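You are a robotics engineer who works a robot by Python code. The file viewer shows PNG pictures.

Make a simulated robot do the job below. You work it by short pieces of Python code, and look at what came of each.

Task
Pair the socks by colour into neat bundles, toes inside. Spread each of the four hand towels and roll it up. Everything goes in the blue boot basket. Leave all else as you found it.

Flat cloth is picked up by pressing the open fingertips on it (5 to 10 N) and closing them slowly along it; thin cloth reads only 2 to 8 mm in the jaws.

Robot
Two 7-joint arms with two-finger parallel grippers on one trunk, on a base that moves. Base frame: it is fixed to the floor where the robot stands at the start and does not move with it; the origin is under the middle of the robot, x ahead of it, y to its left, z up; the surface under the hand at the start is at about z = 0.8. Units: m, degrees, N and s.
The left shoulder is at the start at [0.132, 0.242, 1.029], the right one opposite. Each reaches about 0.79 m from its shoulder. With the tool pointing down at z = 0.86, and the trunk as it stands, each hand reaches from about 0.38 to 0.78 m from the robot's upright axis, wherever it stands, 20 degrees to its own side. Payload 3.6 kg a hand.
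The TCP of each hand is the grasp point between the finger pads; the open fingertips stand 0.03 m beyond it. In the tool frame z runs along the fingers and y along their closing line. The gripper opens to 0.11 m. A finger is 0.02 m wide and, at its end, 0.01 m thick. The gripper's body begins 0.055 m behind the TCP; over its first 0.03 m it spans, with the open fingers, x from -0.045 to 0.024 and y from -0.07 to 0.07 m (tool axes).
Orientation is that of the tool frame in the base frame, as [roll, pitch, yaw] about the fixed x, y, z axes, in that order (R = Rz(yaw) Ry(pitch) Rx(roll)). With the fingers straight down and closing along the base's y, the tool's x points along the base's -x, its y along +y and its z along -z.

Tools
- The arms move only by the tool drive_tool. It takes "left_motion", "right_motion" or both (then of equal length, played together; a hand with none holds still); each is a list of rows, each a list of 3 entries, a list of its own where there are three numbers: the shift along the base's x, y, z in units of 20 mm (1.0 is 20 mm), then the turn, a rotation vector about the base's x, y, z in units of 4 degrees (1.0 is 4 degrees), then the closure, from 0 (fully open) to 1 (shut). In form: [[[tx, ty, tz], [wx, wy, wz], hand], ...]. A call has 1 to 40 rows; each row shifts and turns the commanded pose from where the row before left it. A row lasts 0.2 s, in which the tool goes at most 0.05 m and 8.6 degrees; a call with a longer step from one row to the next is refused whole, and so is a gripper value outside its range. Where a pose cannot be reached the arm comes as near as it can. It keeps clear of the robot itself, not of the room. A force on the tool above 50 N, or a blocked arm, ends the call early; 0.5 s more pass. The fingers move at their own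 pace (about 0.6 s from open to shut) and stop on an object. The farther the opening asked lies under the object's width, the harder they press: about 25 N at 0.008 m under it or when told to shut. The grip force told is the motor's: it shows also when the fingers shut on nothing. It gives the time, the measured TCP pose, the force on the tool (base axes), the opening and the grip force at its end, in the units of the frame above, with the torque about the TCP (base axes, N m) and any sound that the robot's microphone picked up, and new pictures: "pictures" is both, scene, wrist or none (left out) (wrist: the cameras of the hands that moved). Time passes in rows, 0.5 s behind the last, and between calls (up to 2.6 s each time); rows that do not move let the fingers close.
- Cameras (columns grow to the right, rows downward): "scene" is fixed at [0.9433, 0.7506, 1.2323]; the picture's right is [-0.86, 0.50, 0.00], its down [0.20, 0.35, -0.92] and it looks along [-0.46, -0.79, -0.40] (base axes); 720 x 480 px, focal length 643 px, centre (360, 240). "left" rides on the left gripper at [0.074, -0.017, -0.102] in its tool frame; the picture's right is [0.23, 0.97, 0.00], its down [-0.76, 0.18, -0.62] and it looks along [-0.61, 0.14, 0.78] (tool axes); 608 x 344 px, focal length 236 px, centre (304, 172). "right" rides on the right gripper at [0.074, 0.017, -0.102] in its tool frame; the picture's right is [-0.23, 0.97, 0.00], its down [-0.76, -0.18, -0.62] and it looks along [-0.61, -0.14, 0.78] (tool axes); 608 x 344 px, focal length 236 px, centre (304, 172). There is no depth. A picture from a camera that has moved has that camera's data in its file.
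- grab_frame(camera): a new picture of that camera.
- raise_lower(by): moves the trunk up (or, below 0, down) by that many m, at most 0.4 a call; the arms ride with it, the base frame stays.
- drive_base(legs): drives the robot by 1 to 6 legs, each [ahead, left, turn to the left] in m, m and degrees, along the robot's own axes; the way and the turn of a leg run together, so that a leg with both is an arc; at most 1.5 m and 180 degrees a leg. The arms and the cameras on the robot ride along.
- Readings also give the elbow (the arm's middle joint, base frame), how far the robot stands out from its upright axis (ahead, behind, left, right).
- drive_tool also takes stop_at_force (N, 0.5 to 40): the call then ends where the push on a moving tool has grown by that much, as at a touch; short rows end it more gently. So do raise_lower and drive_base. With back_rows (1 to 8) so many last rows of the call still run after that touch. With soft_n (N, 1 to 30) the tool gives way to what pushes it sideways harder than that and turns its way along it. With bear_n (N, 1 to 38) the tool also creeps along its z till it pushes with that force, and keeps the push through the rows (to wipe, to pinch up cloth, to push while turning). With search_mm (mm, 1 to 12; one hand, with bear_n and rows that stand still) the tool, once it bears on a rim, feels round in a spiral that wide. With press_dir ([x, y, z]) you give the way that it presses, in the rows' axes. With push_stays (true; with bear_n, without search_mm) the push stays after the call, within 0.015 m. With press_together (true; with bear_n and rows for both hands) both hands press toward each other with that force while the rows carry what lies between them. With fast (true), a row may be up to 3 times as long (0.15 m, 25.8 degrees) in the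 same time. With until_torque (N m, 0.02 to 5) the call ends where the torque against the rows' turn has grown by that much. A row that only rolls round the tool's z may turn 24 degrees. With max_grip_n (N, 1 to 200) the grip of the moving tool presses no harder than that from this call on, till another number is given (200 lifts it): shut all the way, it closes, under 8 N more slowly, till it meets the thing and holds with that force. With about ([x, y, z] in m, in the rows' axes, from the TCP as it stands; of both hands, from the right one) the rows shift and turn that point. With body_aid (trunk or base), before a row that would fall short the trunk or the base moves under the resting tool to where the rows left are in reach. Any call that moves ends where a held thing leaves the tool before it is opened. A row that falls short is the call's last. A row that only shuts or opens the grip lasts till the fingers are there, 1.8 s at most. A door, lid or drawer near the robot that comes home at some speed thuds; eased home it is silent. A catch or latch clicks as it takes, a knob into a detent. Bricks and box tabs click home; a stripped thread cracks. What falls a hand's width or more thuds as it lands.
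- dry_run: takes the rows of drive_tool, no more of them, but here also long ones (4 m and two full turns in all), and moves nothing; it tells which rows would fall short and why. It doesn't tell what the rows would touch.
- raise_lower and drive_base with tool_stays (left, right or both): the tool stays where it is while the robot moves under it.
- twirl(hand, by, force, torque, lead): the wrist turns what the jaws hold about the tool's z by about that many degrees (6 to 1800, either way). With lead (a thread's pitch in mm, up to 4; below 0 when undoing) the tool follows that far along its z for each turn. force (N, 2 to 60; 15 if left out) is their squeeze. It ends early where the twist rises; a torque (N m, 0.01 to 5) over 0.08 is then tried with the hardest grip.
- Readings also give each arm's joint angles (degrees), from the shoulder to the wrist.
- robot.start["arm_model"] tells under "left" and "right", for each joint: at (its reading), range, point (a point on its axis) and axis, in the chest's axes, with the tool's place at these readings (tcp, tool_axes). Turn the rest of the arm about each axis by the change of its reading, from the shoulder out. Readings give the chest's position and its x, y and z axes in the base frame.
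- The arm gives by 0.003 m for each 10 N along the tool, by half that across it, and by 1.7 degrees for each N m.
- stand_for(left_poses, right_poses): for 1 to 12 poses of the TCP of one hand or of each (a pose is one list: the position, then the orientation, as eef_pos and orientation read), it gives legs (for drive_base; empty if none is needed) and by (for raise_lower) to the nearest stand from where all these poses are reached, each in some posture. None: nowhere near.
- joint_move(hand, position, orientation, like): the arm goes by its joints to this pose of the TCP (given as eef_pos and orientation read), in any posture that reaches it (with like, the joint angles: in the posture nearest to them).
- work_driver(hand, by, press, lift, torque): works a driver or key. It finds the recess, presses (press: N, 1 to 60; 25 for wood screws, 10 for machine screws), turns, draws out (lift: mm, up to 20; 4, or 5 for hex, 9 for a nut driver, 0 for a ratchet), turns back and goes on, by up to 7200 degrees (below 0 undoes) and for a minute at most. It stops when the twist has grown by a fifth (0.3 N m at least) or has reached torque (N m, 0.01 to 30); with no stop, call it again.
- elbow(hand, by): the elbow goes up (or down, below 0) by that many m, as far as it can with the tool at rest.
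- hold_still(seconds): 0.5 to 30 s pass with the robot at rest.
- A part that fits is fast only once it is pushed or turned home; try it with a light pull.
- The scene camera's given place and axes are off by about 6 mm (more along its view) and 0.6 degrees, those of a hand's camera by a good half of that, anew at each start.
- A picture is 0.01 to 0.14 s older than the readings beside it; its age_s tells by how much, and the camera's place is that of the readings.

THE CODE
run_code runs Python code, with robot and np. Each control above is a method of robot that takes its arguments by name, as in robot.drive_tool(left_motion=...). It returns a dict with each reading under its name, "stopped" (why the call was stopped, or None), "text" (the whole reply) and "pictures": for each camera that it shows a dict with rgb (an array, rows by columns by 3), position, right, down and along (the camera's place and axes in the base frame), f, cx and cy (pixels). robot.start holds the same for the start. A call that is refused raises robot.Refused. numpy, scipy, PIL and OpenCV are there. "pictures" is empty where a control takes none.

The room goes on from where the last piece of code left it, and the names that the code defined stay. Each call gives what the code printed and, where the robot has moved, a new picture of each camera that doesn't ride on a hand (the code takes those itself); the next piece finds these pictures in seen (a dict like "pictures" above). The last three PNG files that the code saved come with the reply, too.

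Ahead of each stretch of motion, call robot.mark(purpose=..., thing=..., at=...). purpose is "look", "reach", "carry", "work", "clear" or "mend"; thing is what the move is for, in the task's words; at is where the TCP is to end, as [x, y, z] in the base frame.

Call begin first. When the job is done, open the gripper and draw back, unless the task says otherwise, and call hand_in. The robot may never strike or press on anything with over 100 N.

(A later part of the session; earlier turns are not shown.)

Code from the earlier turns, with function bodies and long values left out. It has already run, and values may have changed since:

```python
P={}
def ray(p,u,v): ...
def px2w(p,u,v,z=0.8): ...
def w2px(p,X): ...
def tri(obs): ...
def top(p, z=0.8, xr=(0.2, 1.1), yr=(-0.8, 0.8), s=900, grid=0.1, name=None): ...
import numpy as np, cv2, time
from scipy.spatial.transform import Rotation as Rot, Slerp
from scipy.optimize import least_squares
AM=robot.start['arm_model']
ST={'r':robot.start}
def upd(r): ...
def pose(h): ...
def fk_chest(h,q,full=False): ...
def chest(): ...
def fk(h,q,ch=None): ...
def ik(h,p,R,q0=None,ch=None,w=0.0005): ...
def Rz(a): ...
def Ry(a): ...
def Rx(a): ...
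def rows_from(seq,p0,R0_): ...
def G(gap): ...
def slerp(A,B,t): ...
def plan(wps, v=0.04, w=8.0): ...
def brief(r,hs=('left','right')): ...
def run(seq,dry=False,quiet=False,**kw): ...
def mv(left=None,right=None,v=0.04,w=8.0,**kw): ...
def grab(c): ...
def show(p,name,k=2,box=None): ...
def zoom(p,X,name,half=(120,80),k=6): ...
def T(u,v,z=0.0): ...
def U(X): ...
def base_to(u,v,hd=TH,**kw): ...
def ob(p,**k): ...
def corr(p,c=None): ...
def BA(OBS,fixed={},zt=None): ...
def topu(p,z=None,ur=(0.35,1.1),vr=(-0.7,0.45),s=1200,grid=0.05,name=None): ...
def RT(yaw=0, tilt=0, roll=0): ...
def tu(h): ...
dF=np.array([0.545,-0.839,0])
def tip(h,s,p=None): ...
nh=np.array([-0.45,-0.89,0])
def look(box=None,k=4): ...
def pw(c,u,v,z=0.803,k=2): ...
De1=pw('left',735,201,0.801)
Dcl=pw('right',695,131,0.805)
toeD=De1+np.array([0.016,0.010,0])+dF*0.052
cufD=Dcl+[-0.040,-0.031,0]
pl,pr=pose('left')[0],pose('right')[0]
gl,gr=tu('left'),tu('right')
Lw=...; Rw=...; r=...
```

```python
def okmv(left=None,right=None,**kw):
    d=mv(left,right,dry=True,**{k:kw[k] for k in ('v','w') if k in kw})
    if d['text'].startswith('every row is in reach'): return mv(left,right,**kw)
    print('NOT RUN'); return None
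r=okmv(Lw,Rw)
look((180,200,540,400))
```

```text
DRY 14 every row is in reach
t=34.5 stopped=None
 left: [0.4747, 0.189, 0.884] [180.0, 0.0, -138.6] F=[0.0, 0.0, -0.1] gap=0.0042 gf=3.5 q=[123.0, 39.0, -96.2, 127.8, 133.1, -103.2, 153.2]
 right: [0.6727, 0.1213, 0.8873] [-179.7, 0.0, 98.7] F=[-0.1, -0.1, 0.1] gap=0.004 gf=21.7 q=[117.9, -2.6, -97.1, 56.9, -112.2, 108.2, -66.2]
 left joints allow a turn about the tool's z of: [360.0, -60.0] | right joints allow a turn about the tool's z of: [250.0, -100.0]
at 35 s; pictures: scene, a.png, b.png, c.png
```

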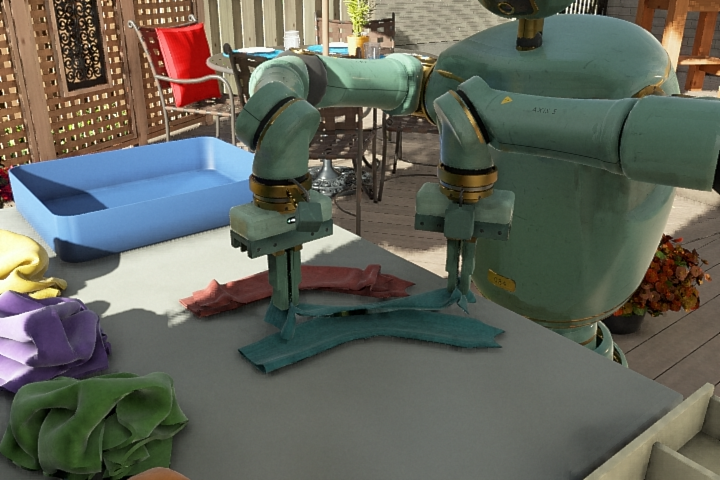

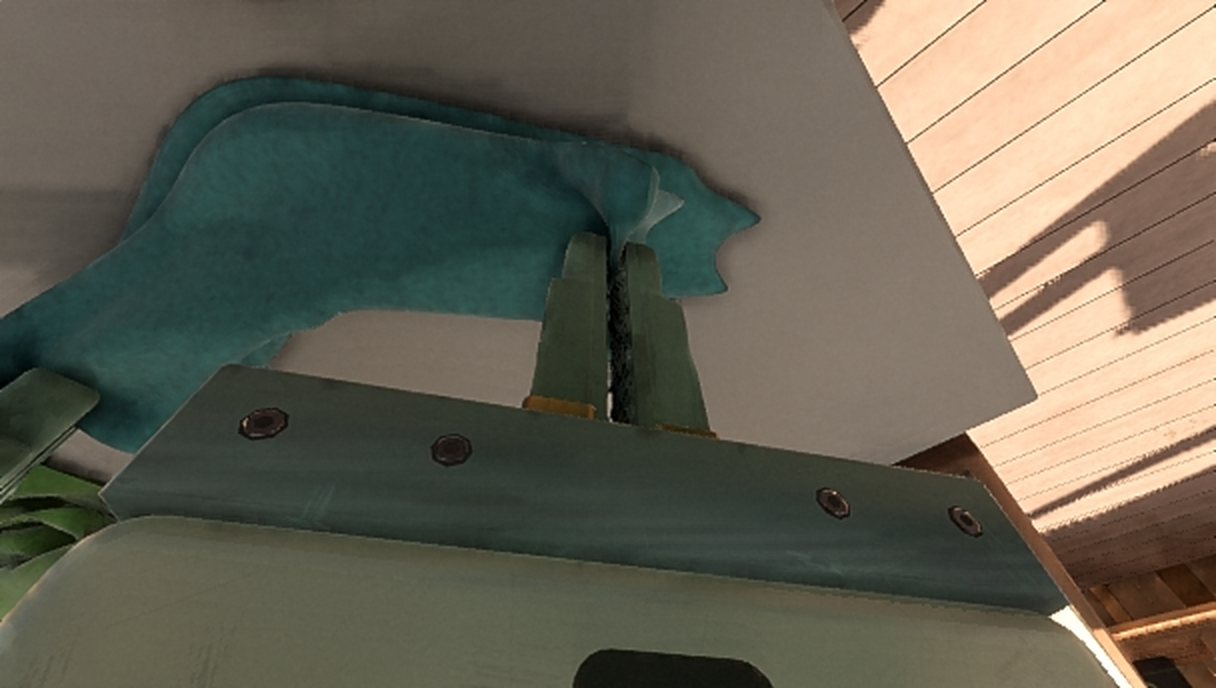

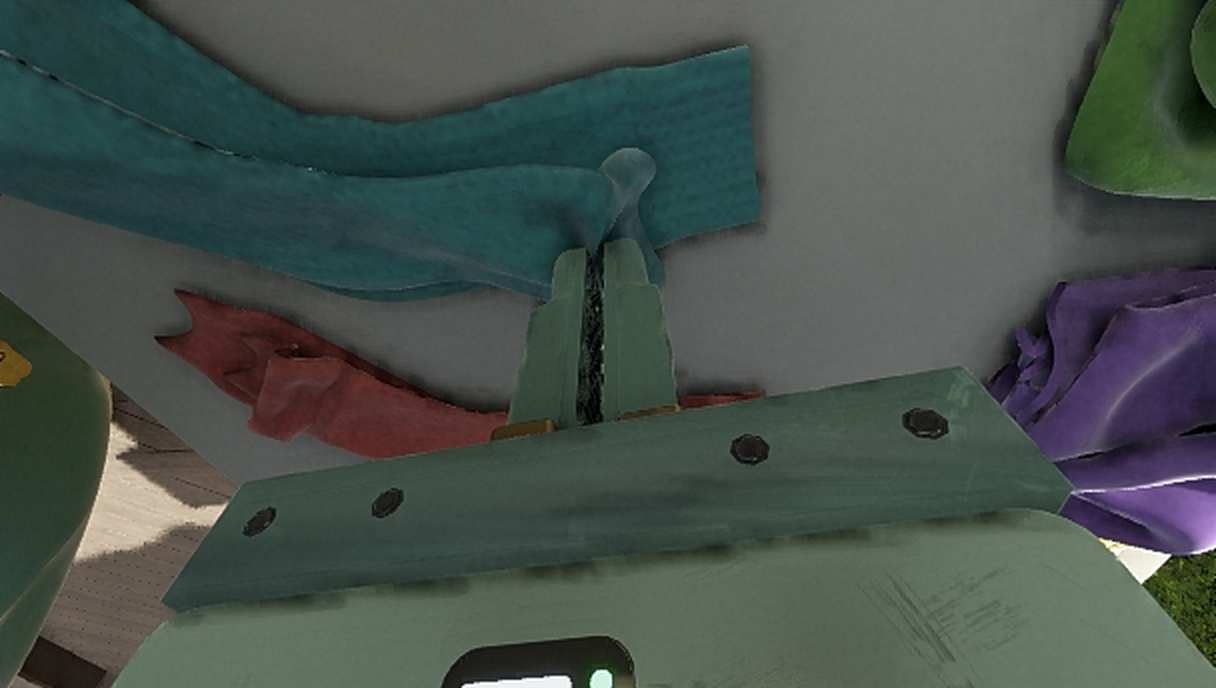

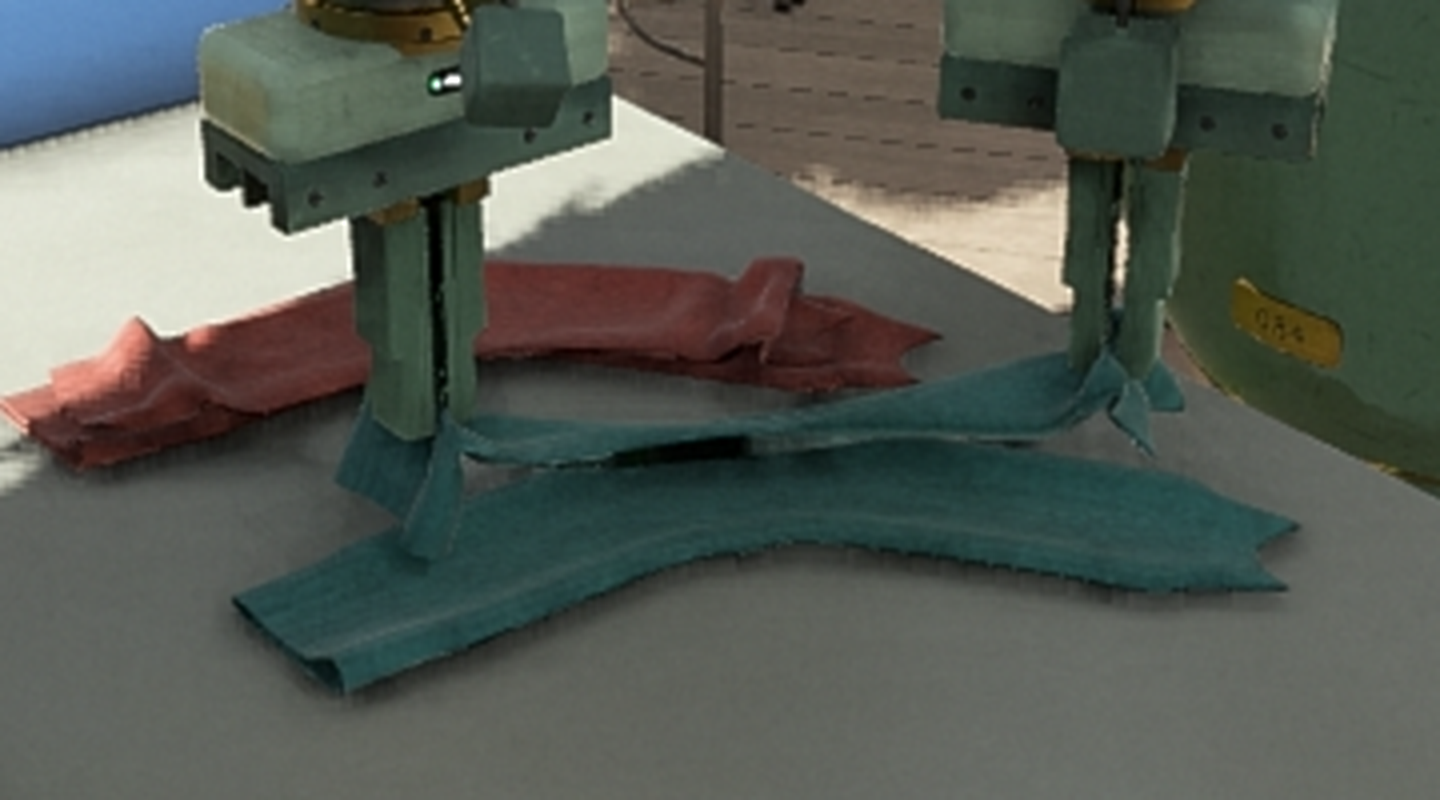

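```python
Be1=pw('left',762,218,0.801); Be2=pw('left',727,291,0.801); Bcl=pw('right',748,45,0.805); Bcr=pw('right',759,222,0.805)
print(Be1,Be2,Bcl,Bcr)
tl=gl+(Be1-De1)+[-0.002,-0.003,0.006]; tr=gr+(Bcl-Dcl)+[-0.002,-0.003,0.005]; print(tl,tr)
Lw=[(T(*(tl+[0.018,-0.008,0.038])),None,None,2),(T(*(tl+[0.006,-0.003,0.015])),None,None,2),(T(*tl),None,None,2),(T(*(tl-dF*0.013)),None,G(0.033),4)]
Rw=[(T(*(tr+[0.018,-0.008,0.038])),None,None,2),(T(*(tr+[0.006,-0.003,0.015])),None,None,2),(T(*tr),None,None,2),(T(*(tr+[0.013,0,0])),None,G(0.033),4)]
r=okmv(Lw,Rw)
look((180,250,540,420))
```

```text
[0.45532716 0.16896366 0.801     ] [0.48657451 0.18757145 0.801     ] [0.74080073 0.06221063 0.805     ] [7.42076457e-01 3.58906883e-04 8.05000000e-01]
[0.50422479 0.12308827 0.8368    ] [0.68608135 0.02973265 0.8407    ]
DRY 10 every row is in reach
t=37.7 stopped=None
 left: [0.4712, 0.2054, 0.836] [-179.9, -0.1, -138.3] F=[0.2, 0.1, 0.0] gap=0.0334 gf=0.0 q=[114.9, 42.5, -97.7, 129.9, 123.1, -101.6, 152.0]
 right: [0.6864, 0.134, 0.8412] [-179.9, 0.3, 98.7] F=[-0.4, -0.1, 0.3] gap=0.0328 gf=0.0 q=[112.7, -7.4, -99.2, 47.8, -112.9, 103.9, -68.5]
 left joints allow a turn about the tool's z of: [360.0, -50.0] | right joints allow a turn about the tool's z of: [250.0, -100.0]
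at 38 s; pictures: scene, a.png, b.png, c.png
```

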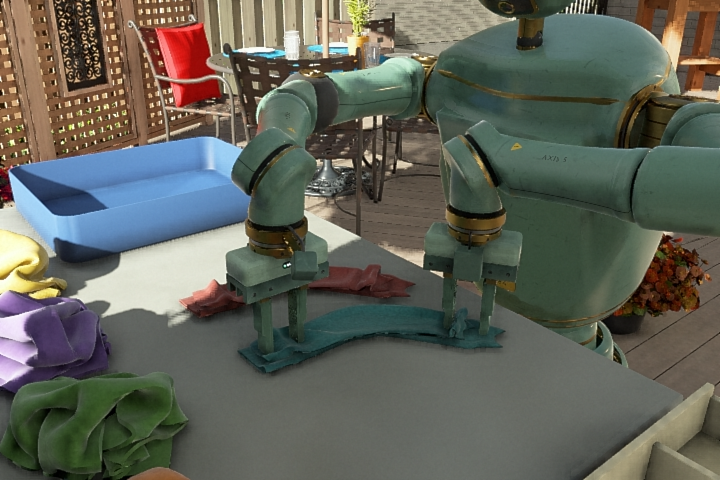

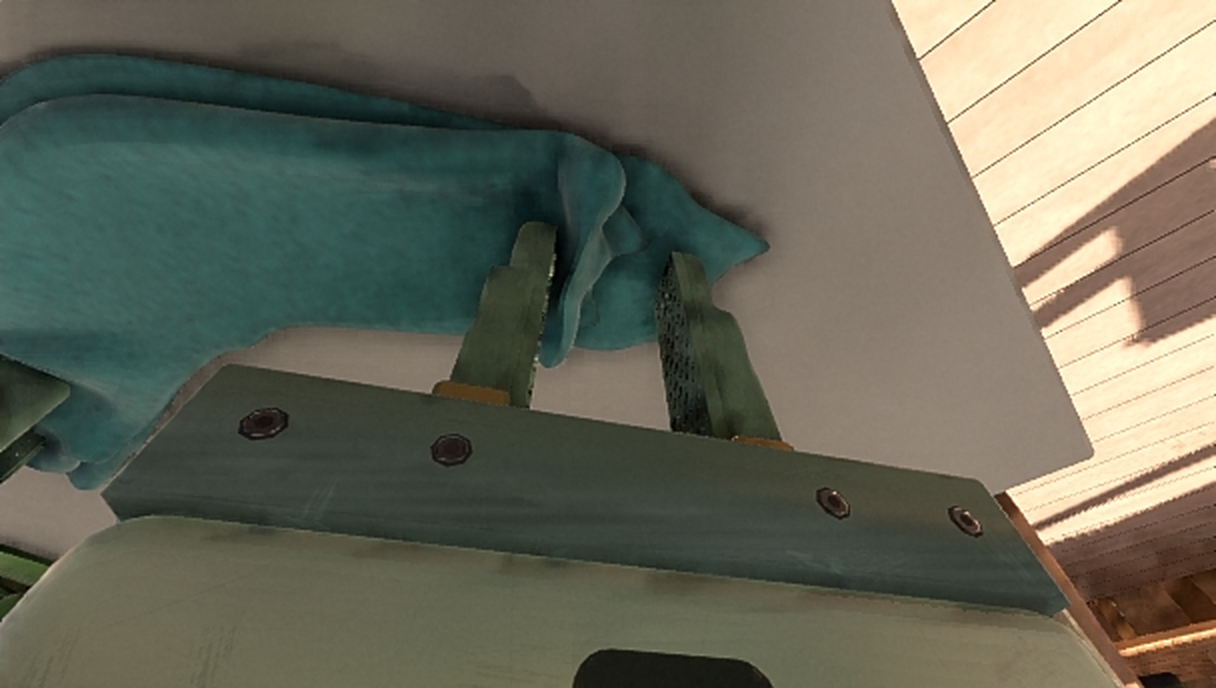

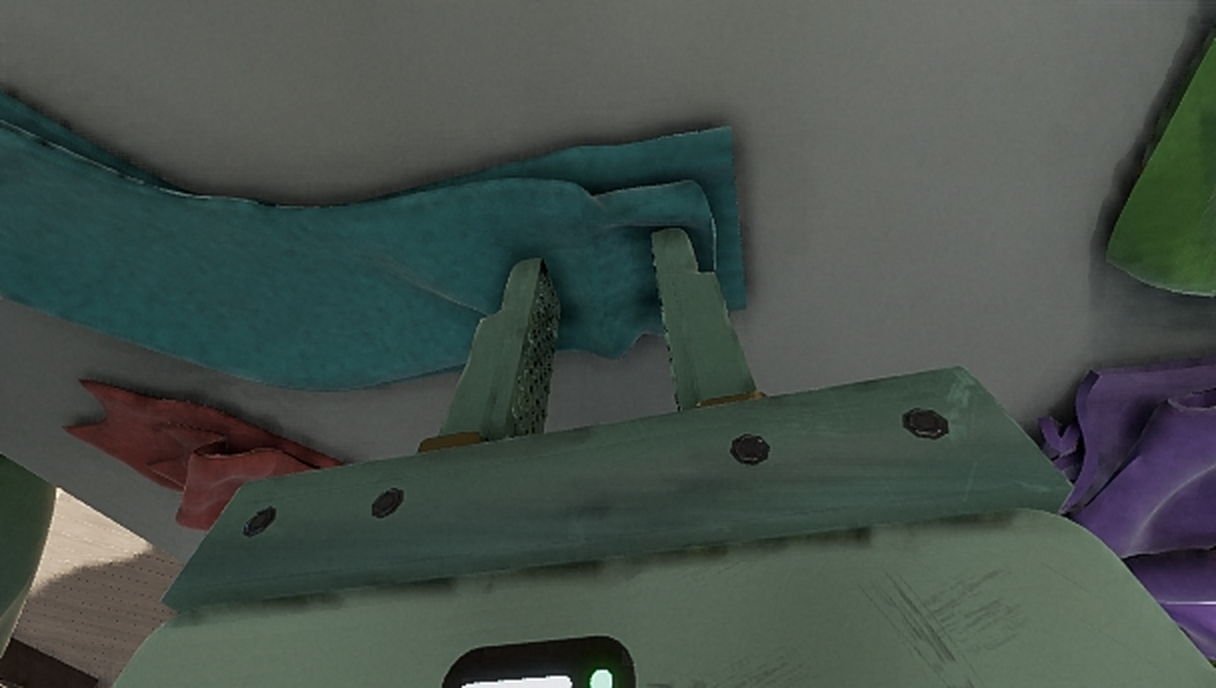

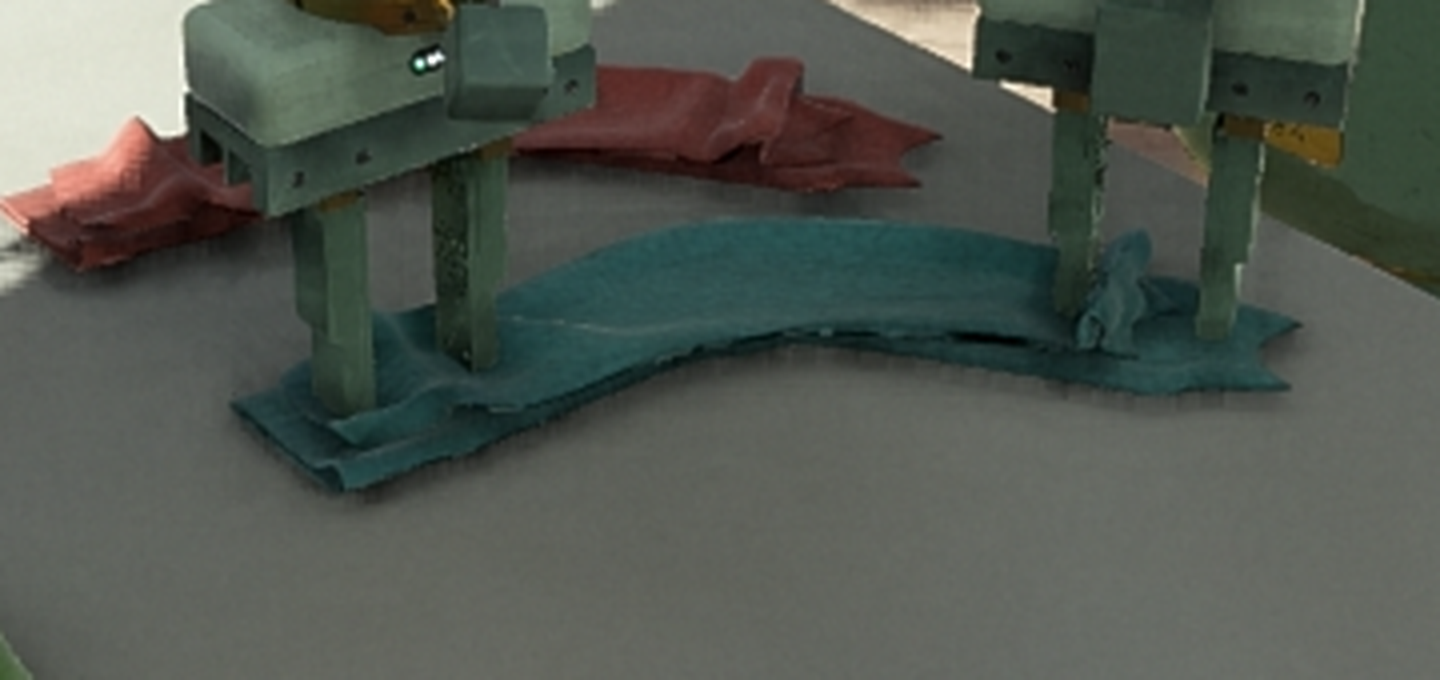

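```python
robot.mark(purpose='clear',thing='teal sock',at=list(T(0.60,-0.27,0.97)))
pl=pose('left')[0]
r=okmv([(pl-T(*dF)*0.004+[0,0,0.004],None,G(0.045),2),(pl-T(*dF)*0.004+[0,0,-0.002],None,None,3),(None,None,None,3)],[(pose('right')[0]+[0,0,0.05],None,None,2),(T(0.66,-0.1,0.95),RT(-100),None,3),(T(0.60,-0.27,0.97),RT(-110),G(0.045),5)],quiet=True)
robot.mark(purpose='work',thing='teal socks',at=list(pose('left')[0]))
pl=pose('left')[0]
r=mv([(None,None,None,3),(pl+T(*dF)*0.017,None,G(0.010),7),(pl+T(*dF)*0.018,None,1.0,1)],bear_n=6)
look((330,250,540,400),6)
```

```text
DRY 11 every row is in reach
t=43.2 stopped=None
 left: [0.48, 0.1947, 0.8325] [180.0, 0.2, -138.3] F=[-0.6, 1.9, 6.2] gap=0.0059 gf=16.6 q=[114.6, 39.6, -98.0, 127.5, 122.5, -101.2, 152.3]
 left joints allow a turn about the tool's z of: [360.0, -50.0]
at 43 s; pictures: scene, a.png, b.png, c.png
```

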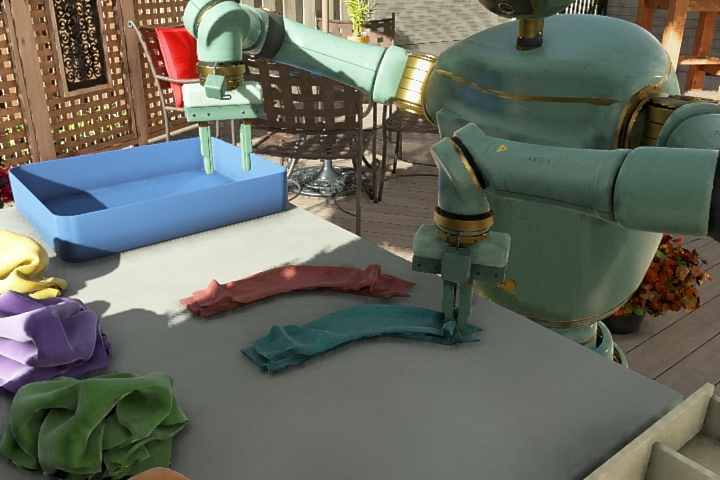

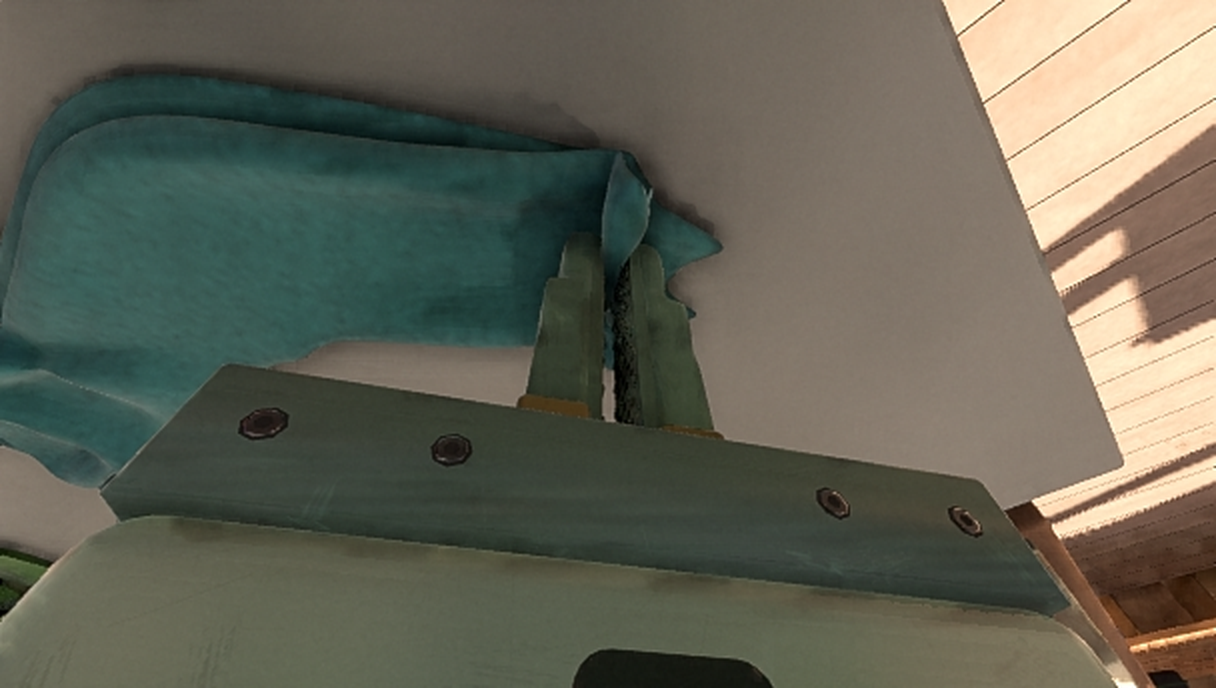

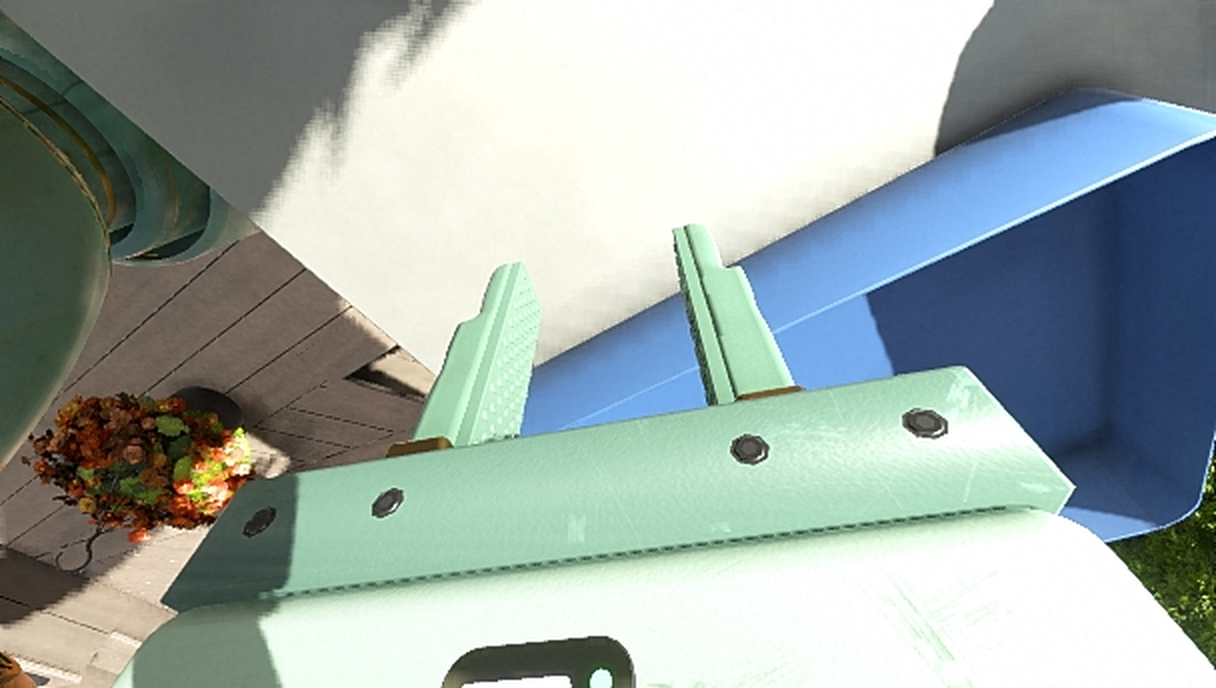

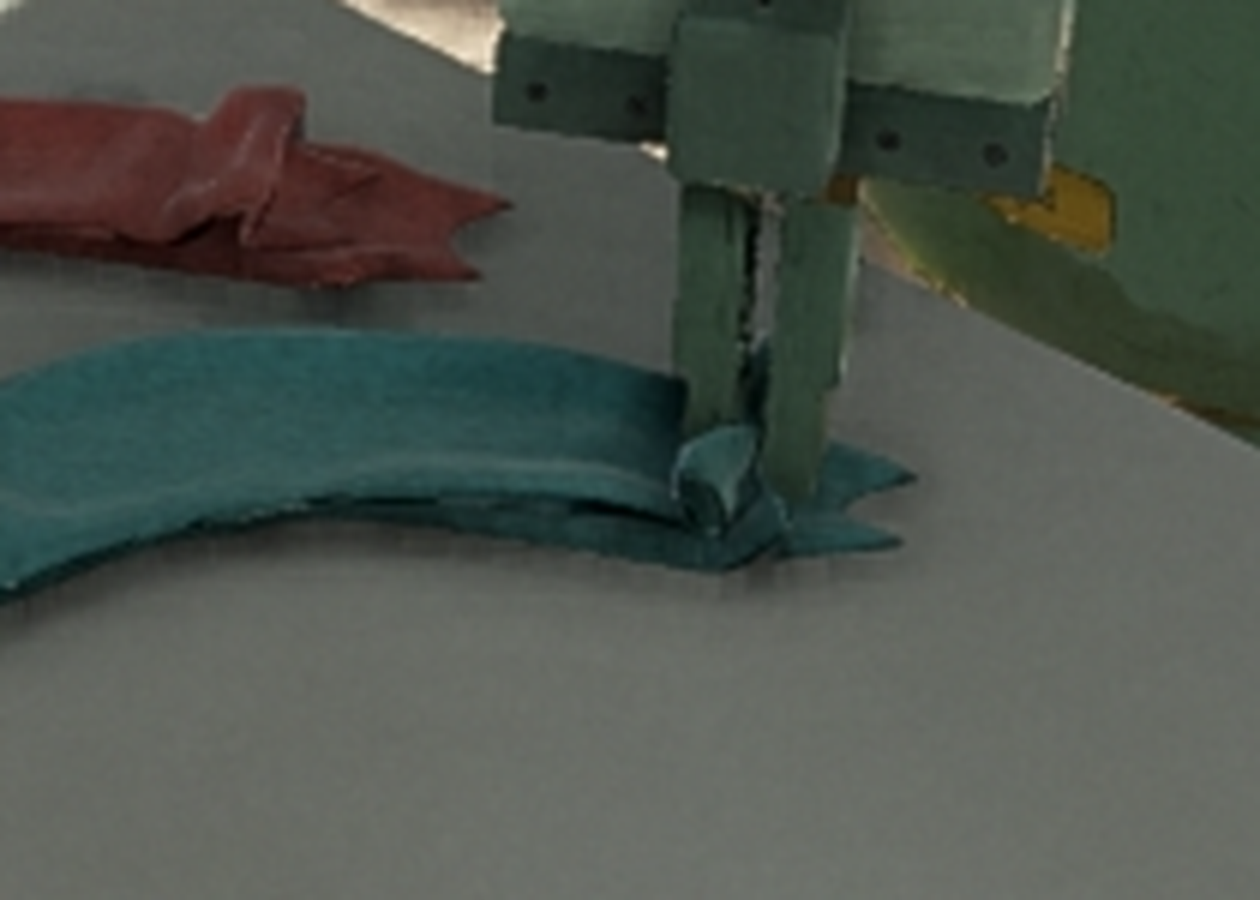

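```python
ZH={'left':0.801,'right':0.805}
def tp(h,u,v,ht,d,ang,yaw,back=0.0,side=0.0):
    # fingertip point at (u,v,table+ht); d rolling direction (table frame); ang>0 wrist ahead
    a=np.cross([0,0,1],T(*d)); R=Rot.from_rotvec(a/np.linalg.norm(a)*np.radians(ang))*RT(yaw)
    z=R.apply([0,0,1]); up=np.cross(z,a/np.linalg.norm(a))
    return T(u,v,ZH[h]+ht)-z*(0.03+back),R
F0=tu('left'); print(F0)
def wpF(s,ht,ang,g=None,n=1,h='left',yaw=33,back=0):
    q=F0+dF*s; return (*tp(h,q[0],q[1],ht,dF,ang,yaw,back),g,n)
robot.mark(purpose='work',thing='teal socks',at=list(wpF(0.075,0.03,50)[0]))
Lw=[wpF(0.003,0.02,5,n=2),wpF(0.018,0.042,20,n=2),wpF(0.045,0.048,38,n=3),wpF(0.068,0.040,48,n=2),wpF(0.078,0.028,50,n=2)]
r=okmv(Lw)
look((300,230,540,400),6)
```

```text
[0.50371759 0.1207339  0.8325    ]
DRY 11 left hand would fall short: row 7, 8, 9, 11 (row 7: joint 5 at its end (1 is at the shoulder); short by 0.01 m and 5.0 degrees; another posture of the arm reaches the last pose; with body_aid the robot looks for a place from which the rows are in reach)
NOT RUN
at 43 s; pictures: scene, a.png, b.png, c.png
```

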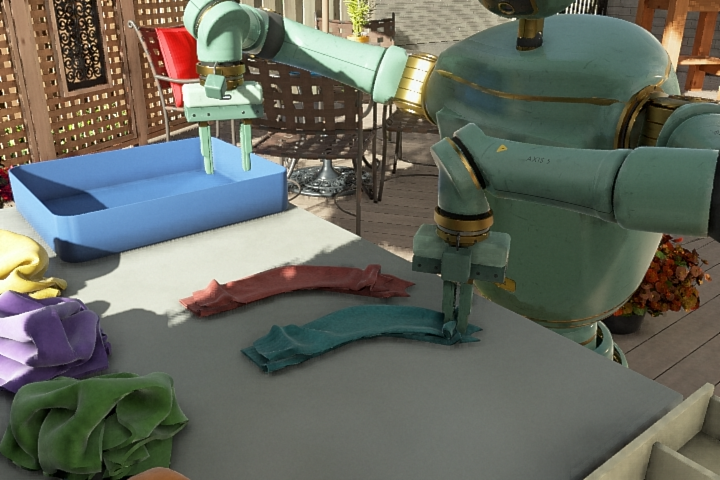

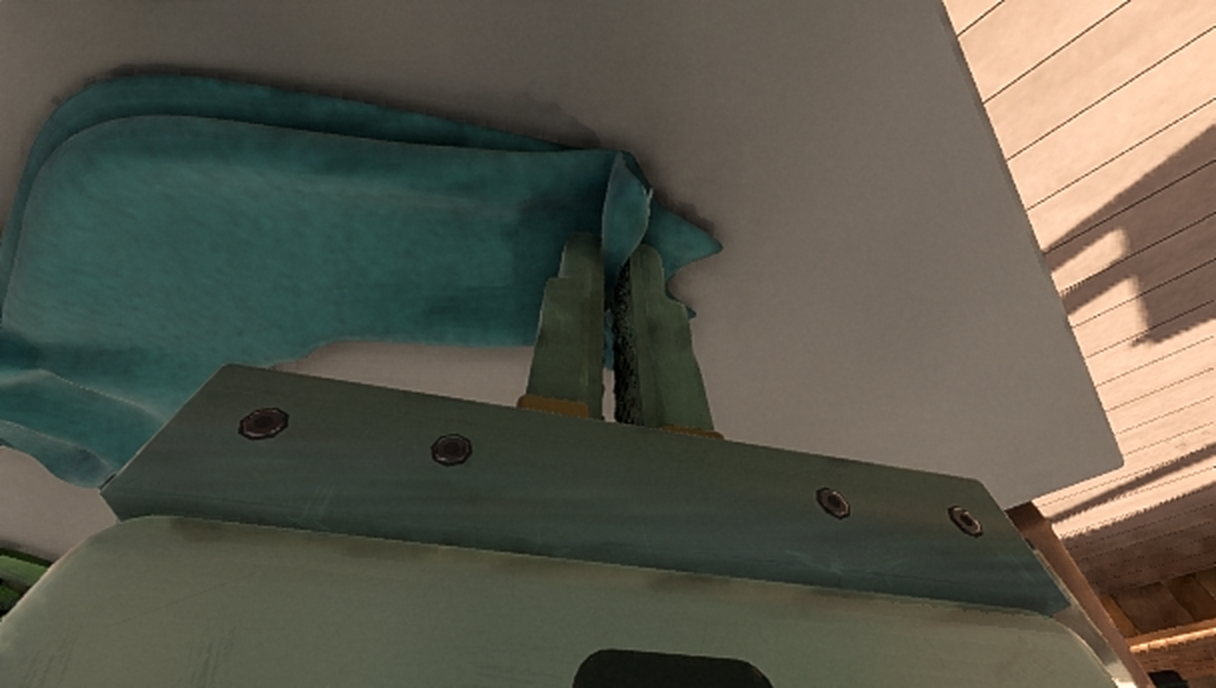

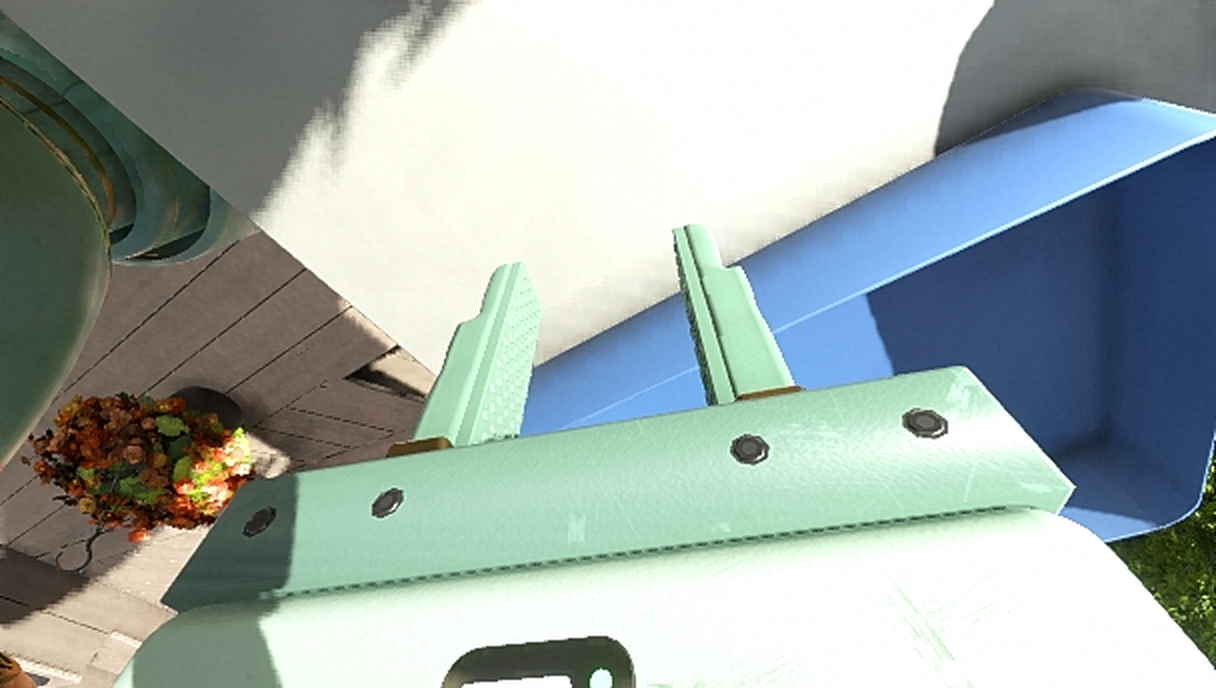

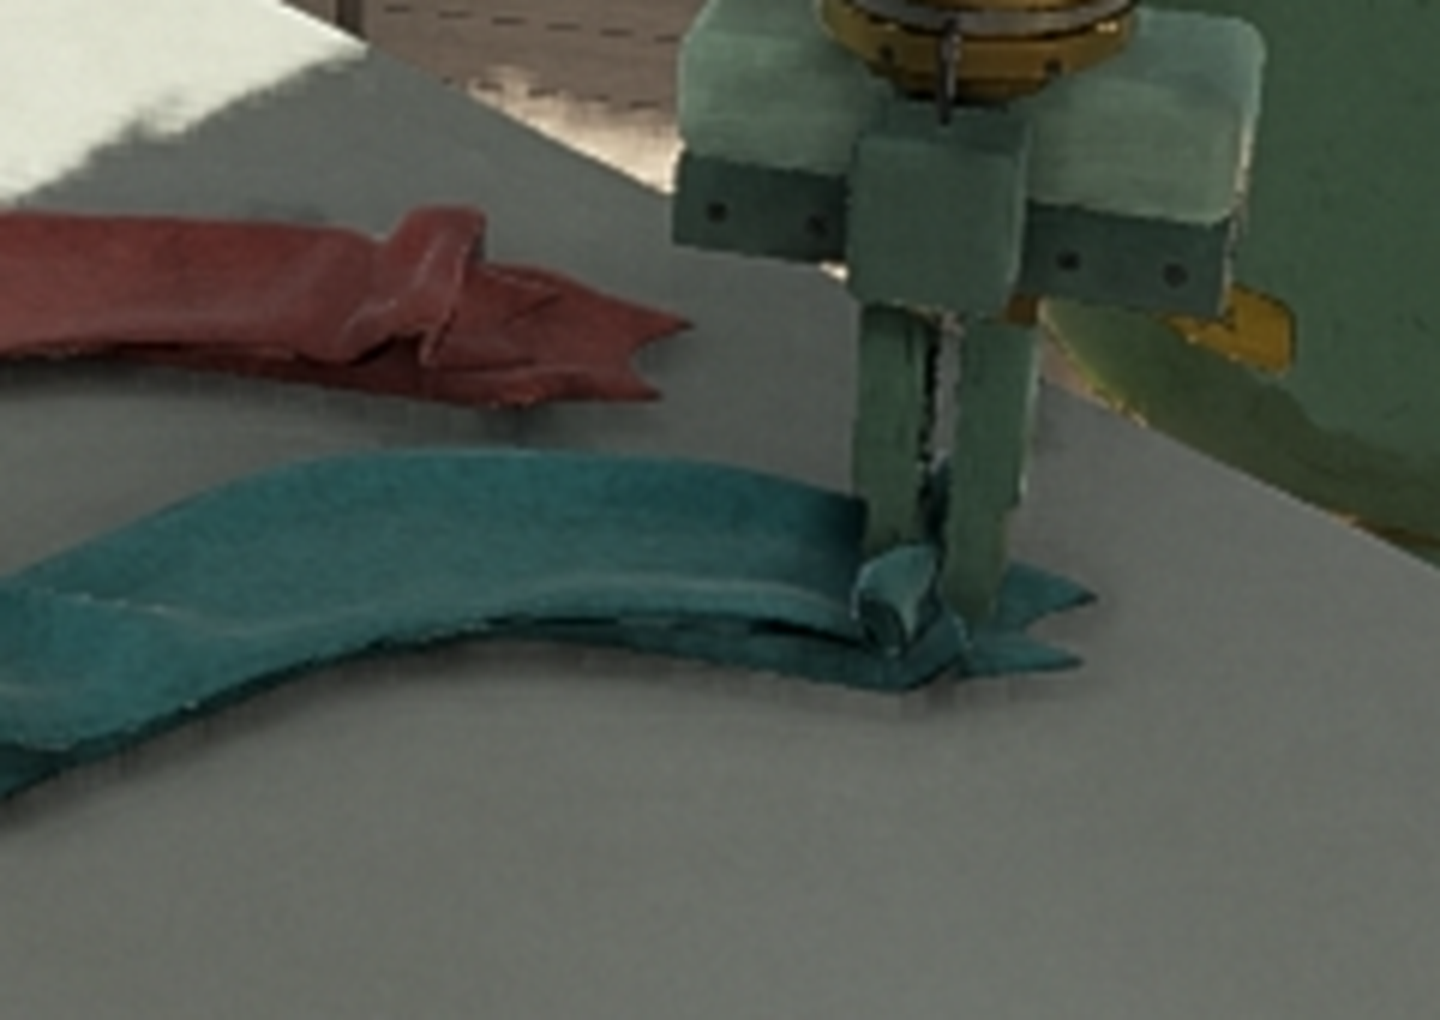

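```python
rng=np.random.default_rng(0)
def best_post(h,p,R,branch,ch=None,n=8,q0=None):
    rg=np.array(AM[h]['range']); Rt=R.as_matrix(); out=[]
    for i in range(n):
        q=np.array(ST['r'][h+'_joint angles'],float) if q0 is None else np.array(q0,float)
        if i or np.sign(q[5])!=branch:
            q[:4]+=rng.normal(0,12,4); q[4]=rng.uniform(-160,160); q[5]=branch*100; q[6]=rng.uniform(-170,170)
        def f(q):
            X,A,_=fk(h,q,ch); m=np.minimum(q-rg[:,0],rg[:,1]-q)
            return np.r_[(X-p),0.2*Rot.from_matrix(A@Rt.T).as_rotvec(),0.002*np.exp(-m/15)]
        s=least_squares(f,np.clip(q,rg[:,0]+1,rg[:,1]-1),bounds=(rg[:,0],rg[:,1]),x_scale=57.,max_nfev=60)
        if np.sign(s.x[5])==branch: out.append((s.cost,s.x,np.linalg.norm(s.fun[:6])))
    if not out: return None
    c,q,e=min(out,key=lambda o:o[0]); return q,e,fk(h,q,ch)[2][3]
t0=time.time()
for ang in (-25,0,25,40,50):
    p,R,_,_=wpF(0.06,0.03,ang)
    for br in (-1,1):
        o=best_post('left',p,R,br,n=5)
        if o: print(ang,br,o[0].round(0),round(o[1],4),U(o[2]).round(2))
print(time.time()-t0)
```

```text
-25 -1 [ 119.   46. -101.  133.   99.  -72.  144.] 0.0 [0.44 0.43 1.07]
-25 1 [ 115.   46.  -97.  133. -123.   75.  -77.] 0.0 [0.44 0.43 1.05]
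0 -1 [ 130.   27. -110.  116.  129.  -87.  142.] 0.0 [0.48 0.34 1.13]
0 1 [ 117.   29.  -96.  116. -116.  103.  -93.] 0.0 [0.49 0.36 1.07]
25 -1 [ 127.   10. -112.   94.  155. -115.  148.] 0.0 [0.5  0.26 1.12]
25 1 [ 121.   12. -106.   94. -111.  124. -111.] 0.0 [0.51 0.26 1.09]
40 -1 [ 125.    2. -116.   86.  164. -127.  153.] 0.0183 [0.51 0.21 1.1 ]
40 1 [ 123.    0. -116.   81. -110.  136. -125.] 0.0 [0.51 0.2  1.1 ]
50 -1 [ 124.   -1. -120.   84.  164. -128.  152.] 0.0455 [0.51 0.2  1.1 ]
50 1 [ 124.   -8. -125.   71. -110.  145. -139.] 0.0 [0.5  0.16 1.09]
1.8910930156707764
at 43 s; pictures: none, as the robot has not moved
```

```python
robot.mark(purpose='work',thing='teal socks',at=list(wpF(0.075,0.03,27)[0]))
Lw=[wpF(0.003,0.02,3,n=2),wpF(0.018,0.042,12,n=2),wpF(0.045,0.048,21,n=2),wpF(0.070,0.038,26,n=2),wpF(0.080,0.022,27,n=2)]
r=okmv(Lw)
def look(box=None,k=4,cams=('left','right')):
    for c in ['scene','left','right']: P[c]=grab(c)
    for c,n in zip(cams,'ab'): show(P[c],n+'.png')
    if box: show(P['scene'],'c.png',k,box)
look((300,250,520,390),6,('left',))
```

```text
DRY 10 every row is in reach
t=46.2 stopped=None
 left: [0.543, 0.1249, 0.8478] [153.2, 0.0, -138.4] F=[0.1, 0.6, 0.2] gap=0.0057 gf=15.8 q=[122.2, 6.1, -109.8, 87.3, 156.0, -121.7, 150.9]
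 left joints allow a turn about the tool's z of: [350.0, -40.0]
at 46 s; pictures: scene, a.png, c.png
```

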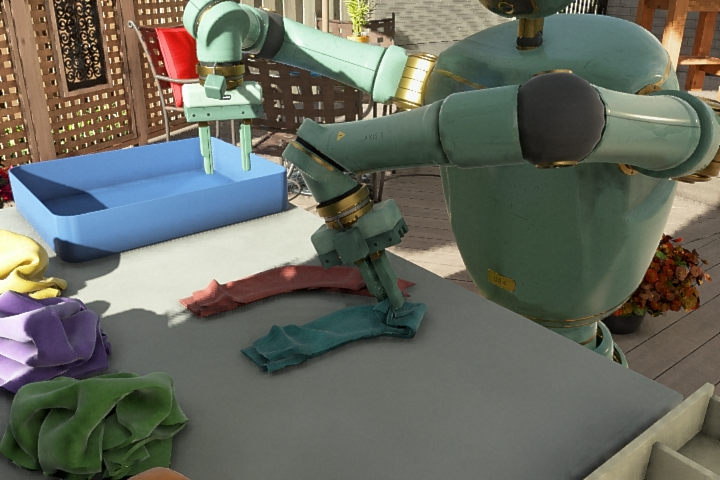

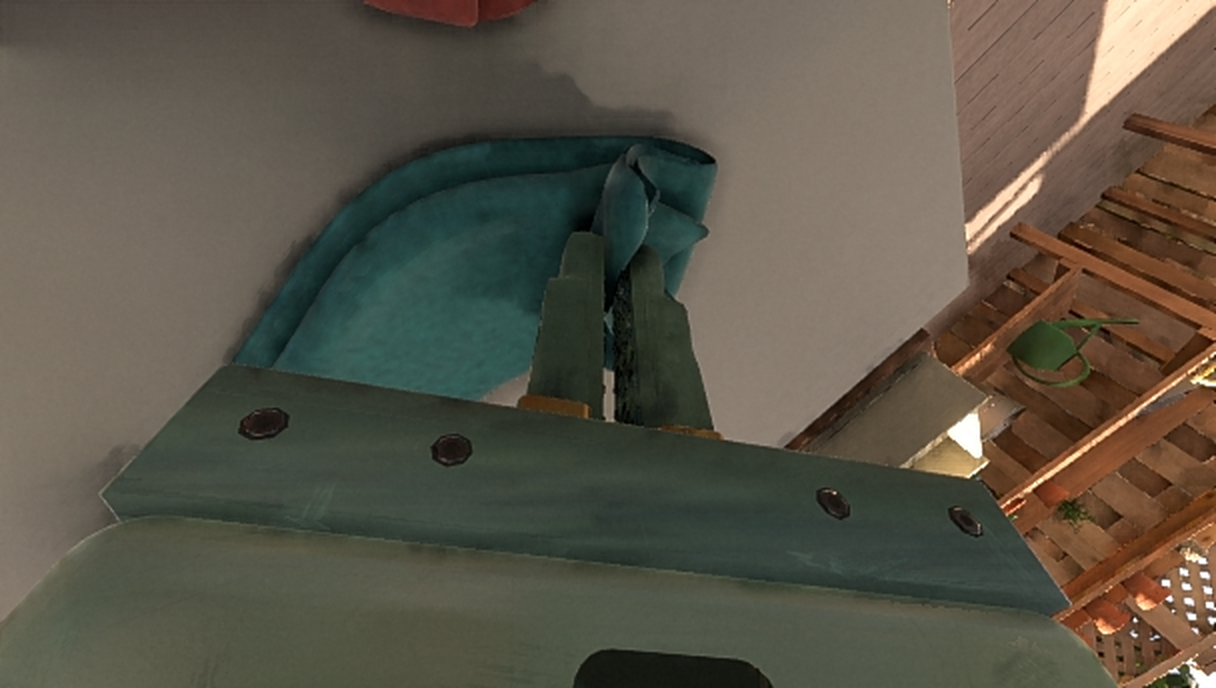

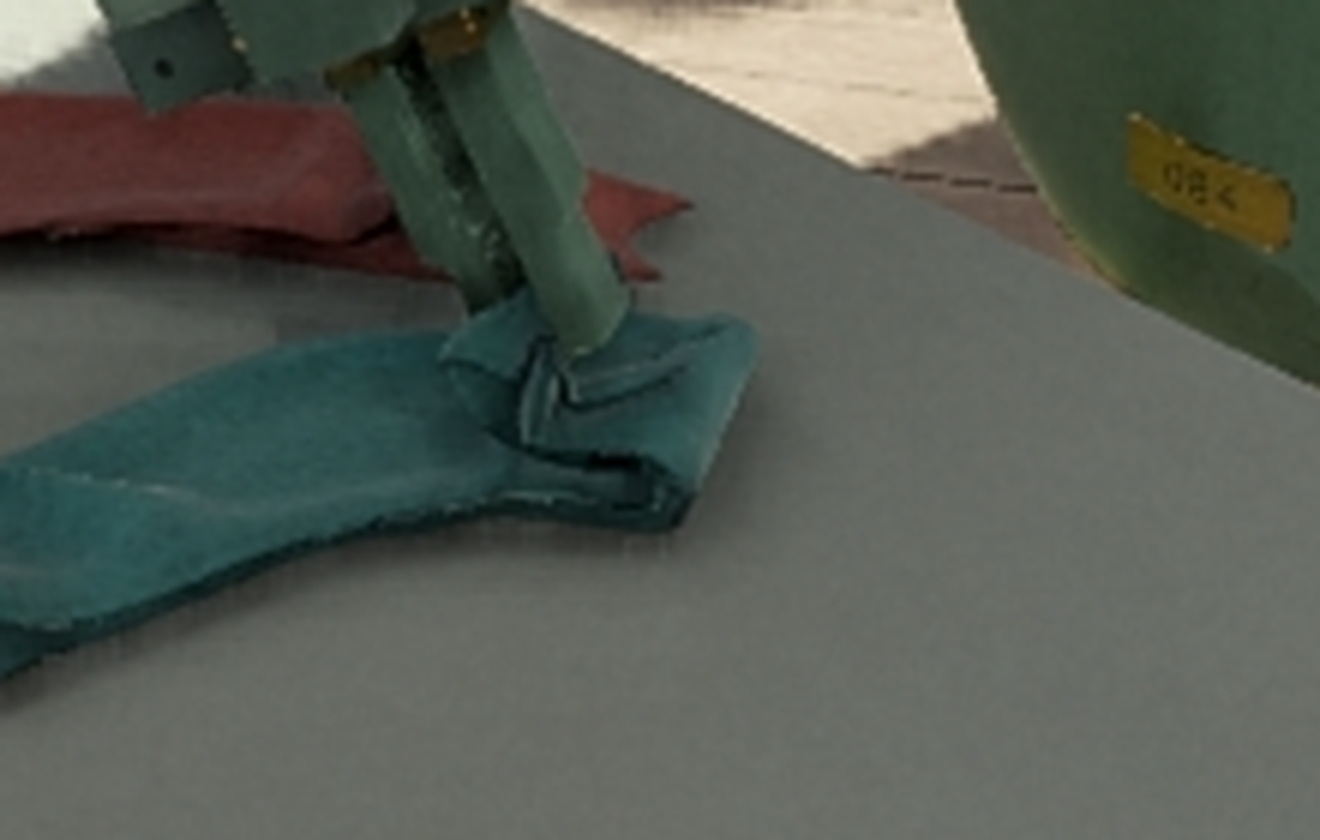

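```python
Lw=[wpF(0.093,0.020,27,G(0.030),n=3),wpF(0.10,0.05,22,G(0.035),n=2),wpF(0.075,0.062,5,G(0.05),n=3)]
r=okmv(Lw)
look((300,250,520,390),6,('left',))
```

```text
DRY 8 every row is in reach
t=48.3 stopped=None
 left: [0.5315, 0.1363, 0.8927] [175.2, 0.1, -138.6] F=[0.0, 0.1, 0.0] gap=0.0498 gf=0.1 q=[123.3, 23.1, -97.1, 108.1, 139.5, -108.2, 151.2]
 left joints allow a turn about the tool's z of: [360.0, -60.0]
at 48 s; pictures: scene, a.png, c.png
```

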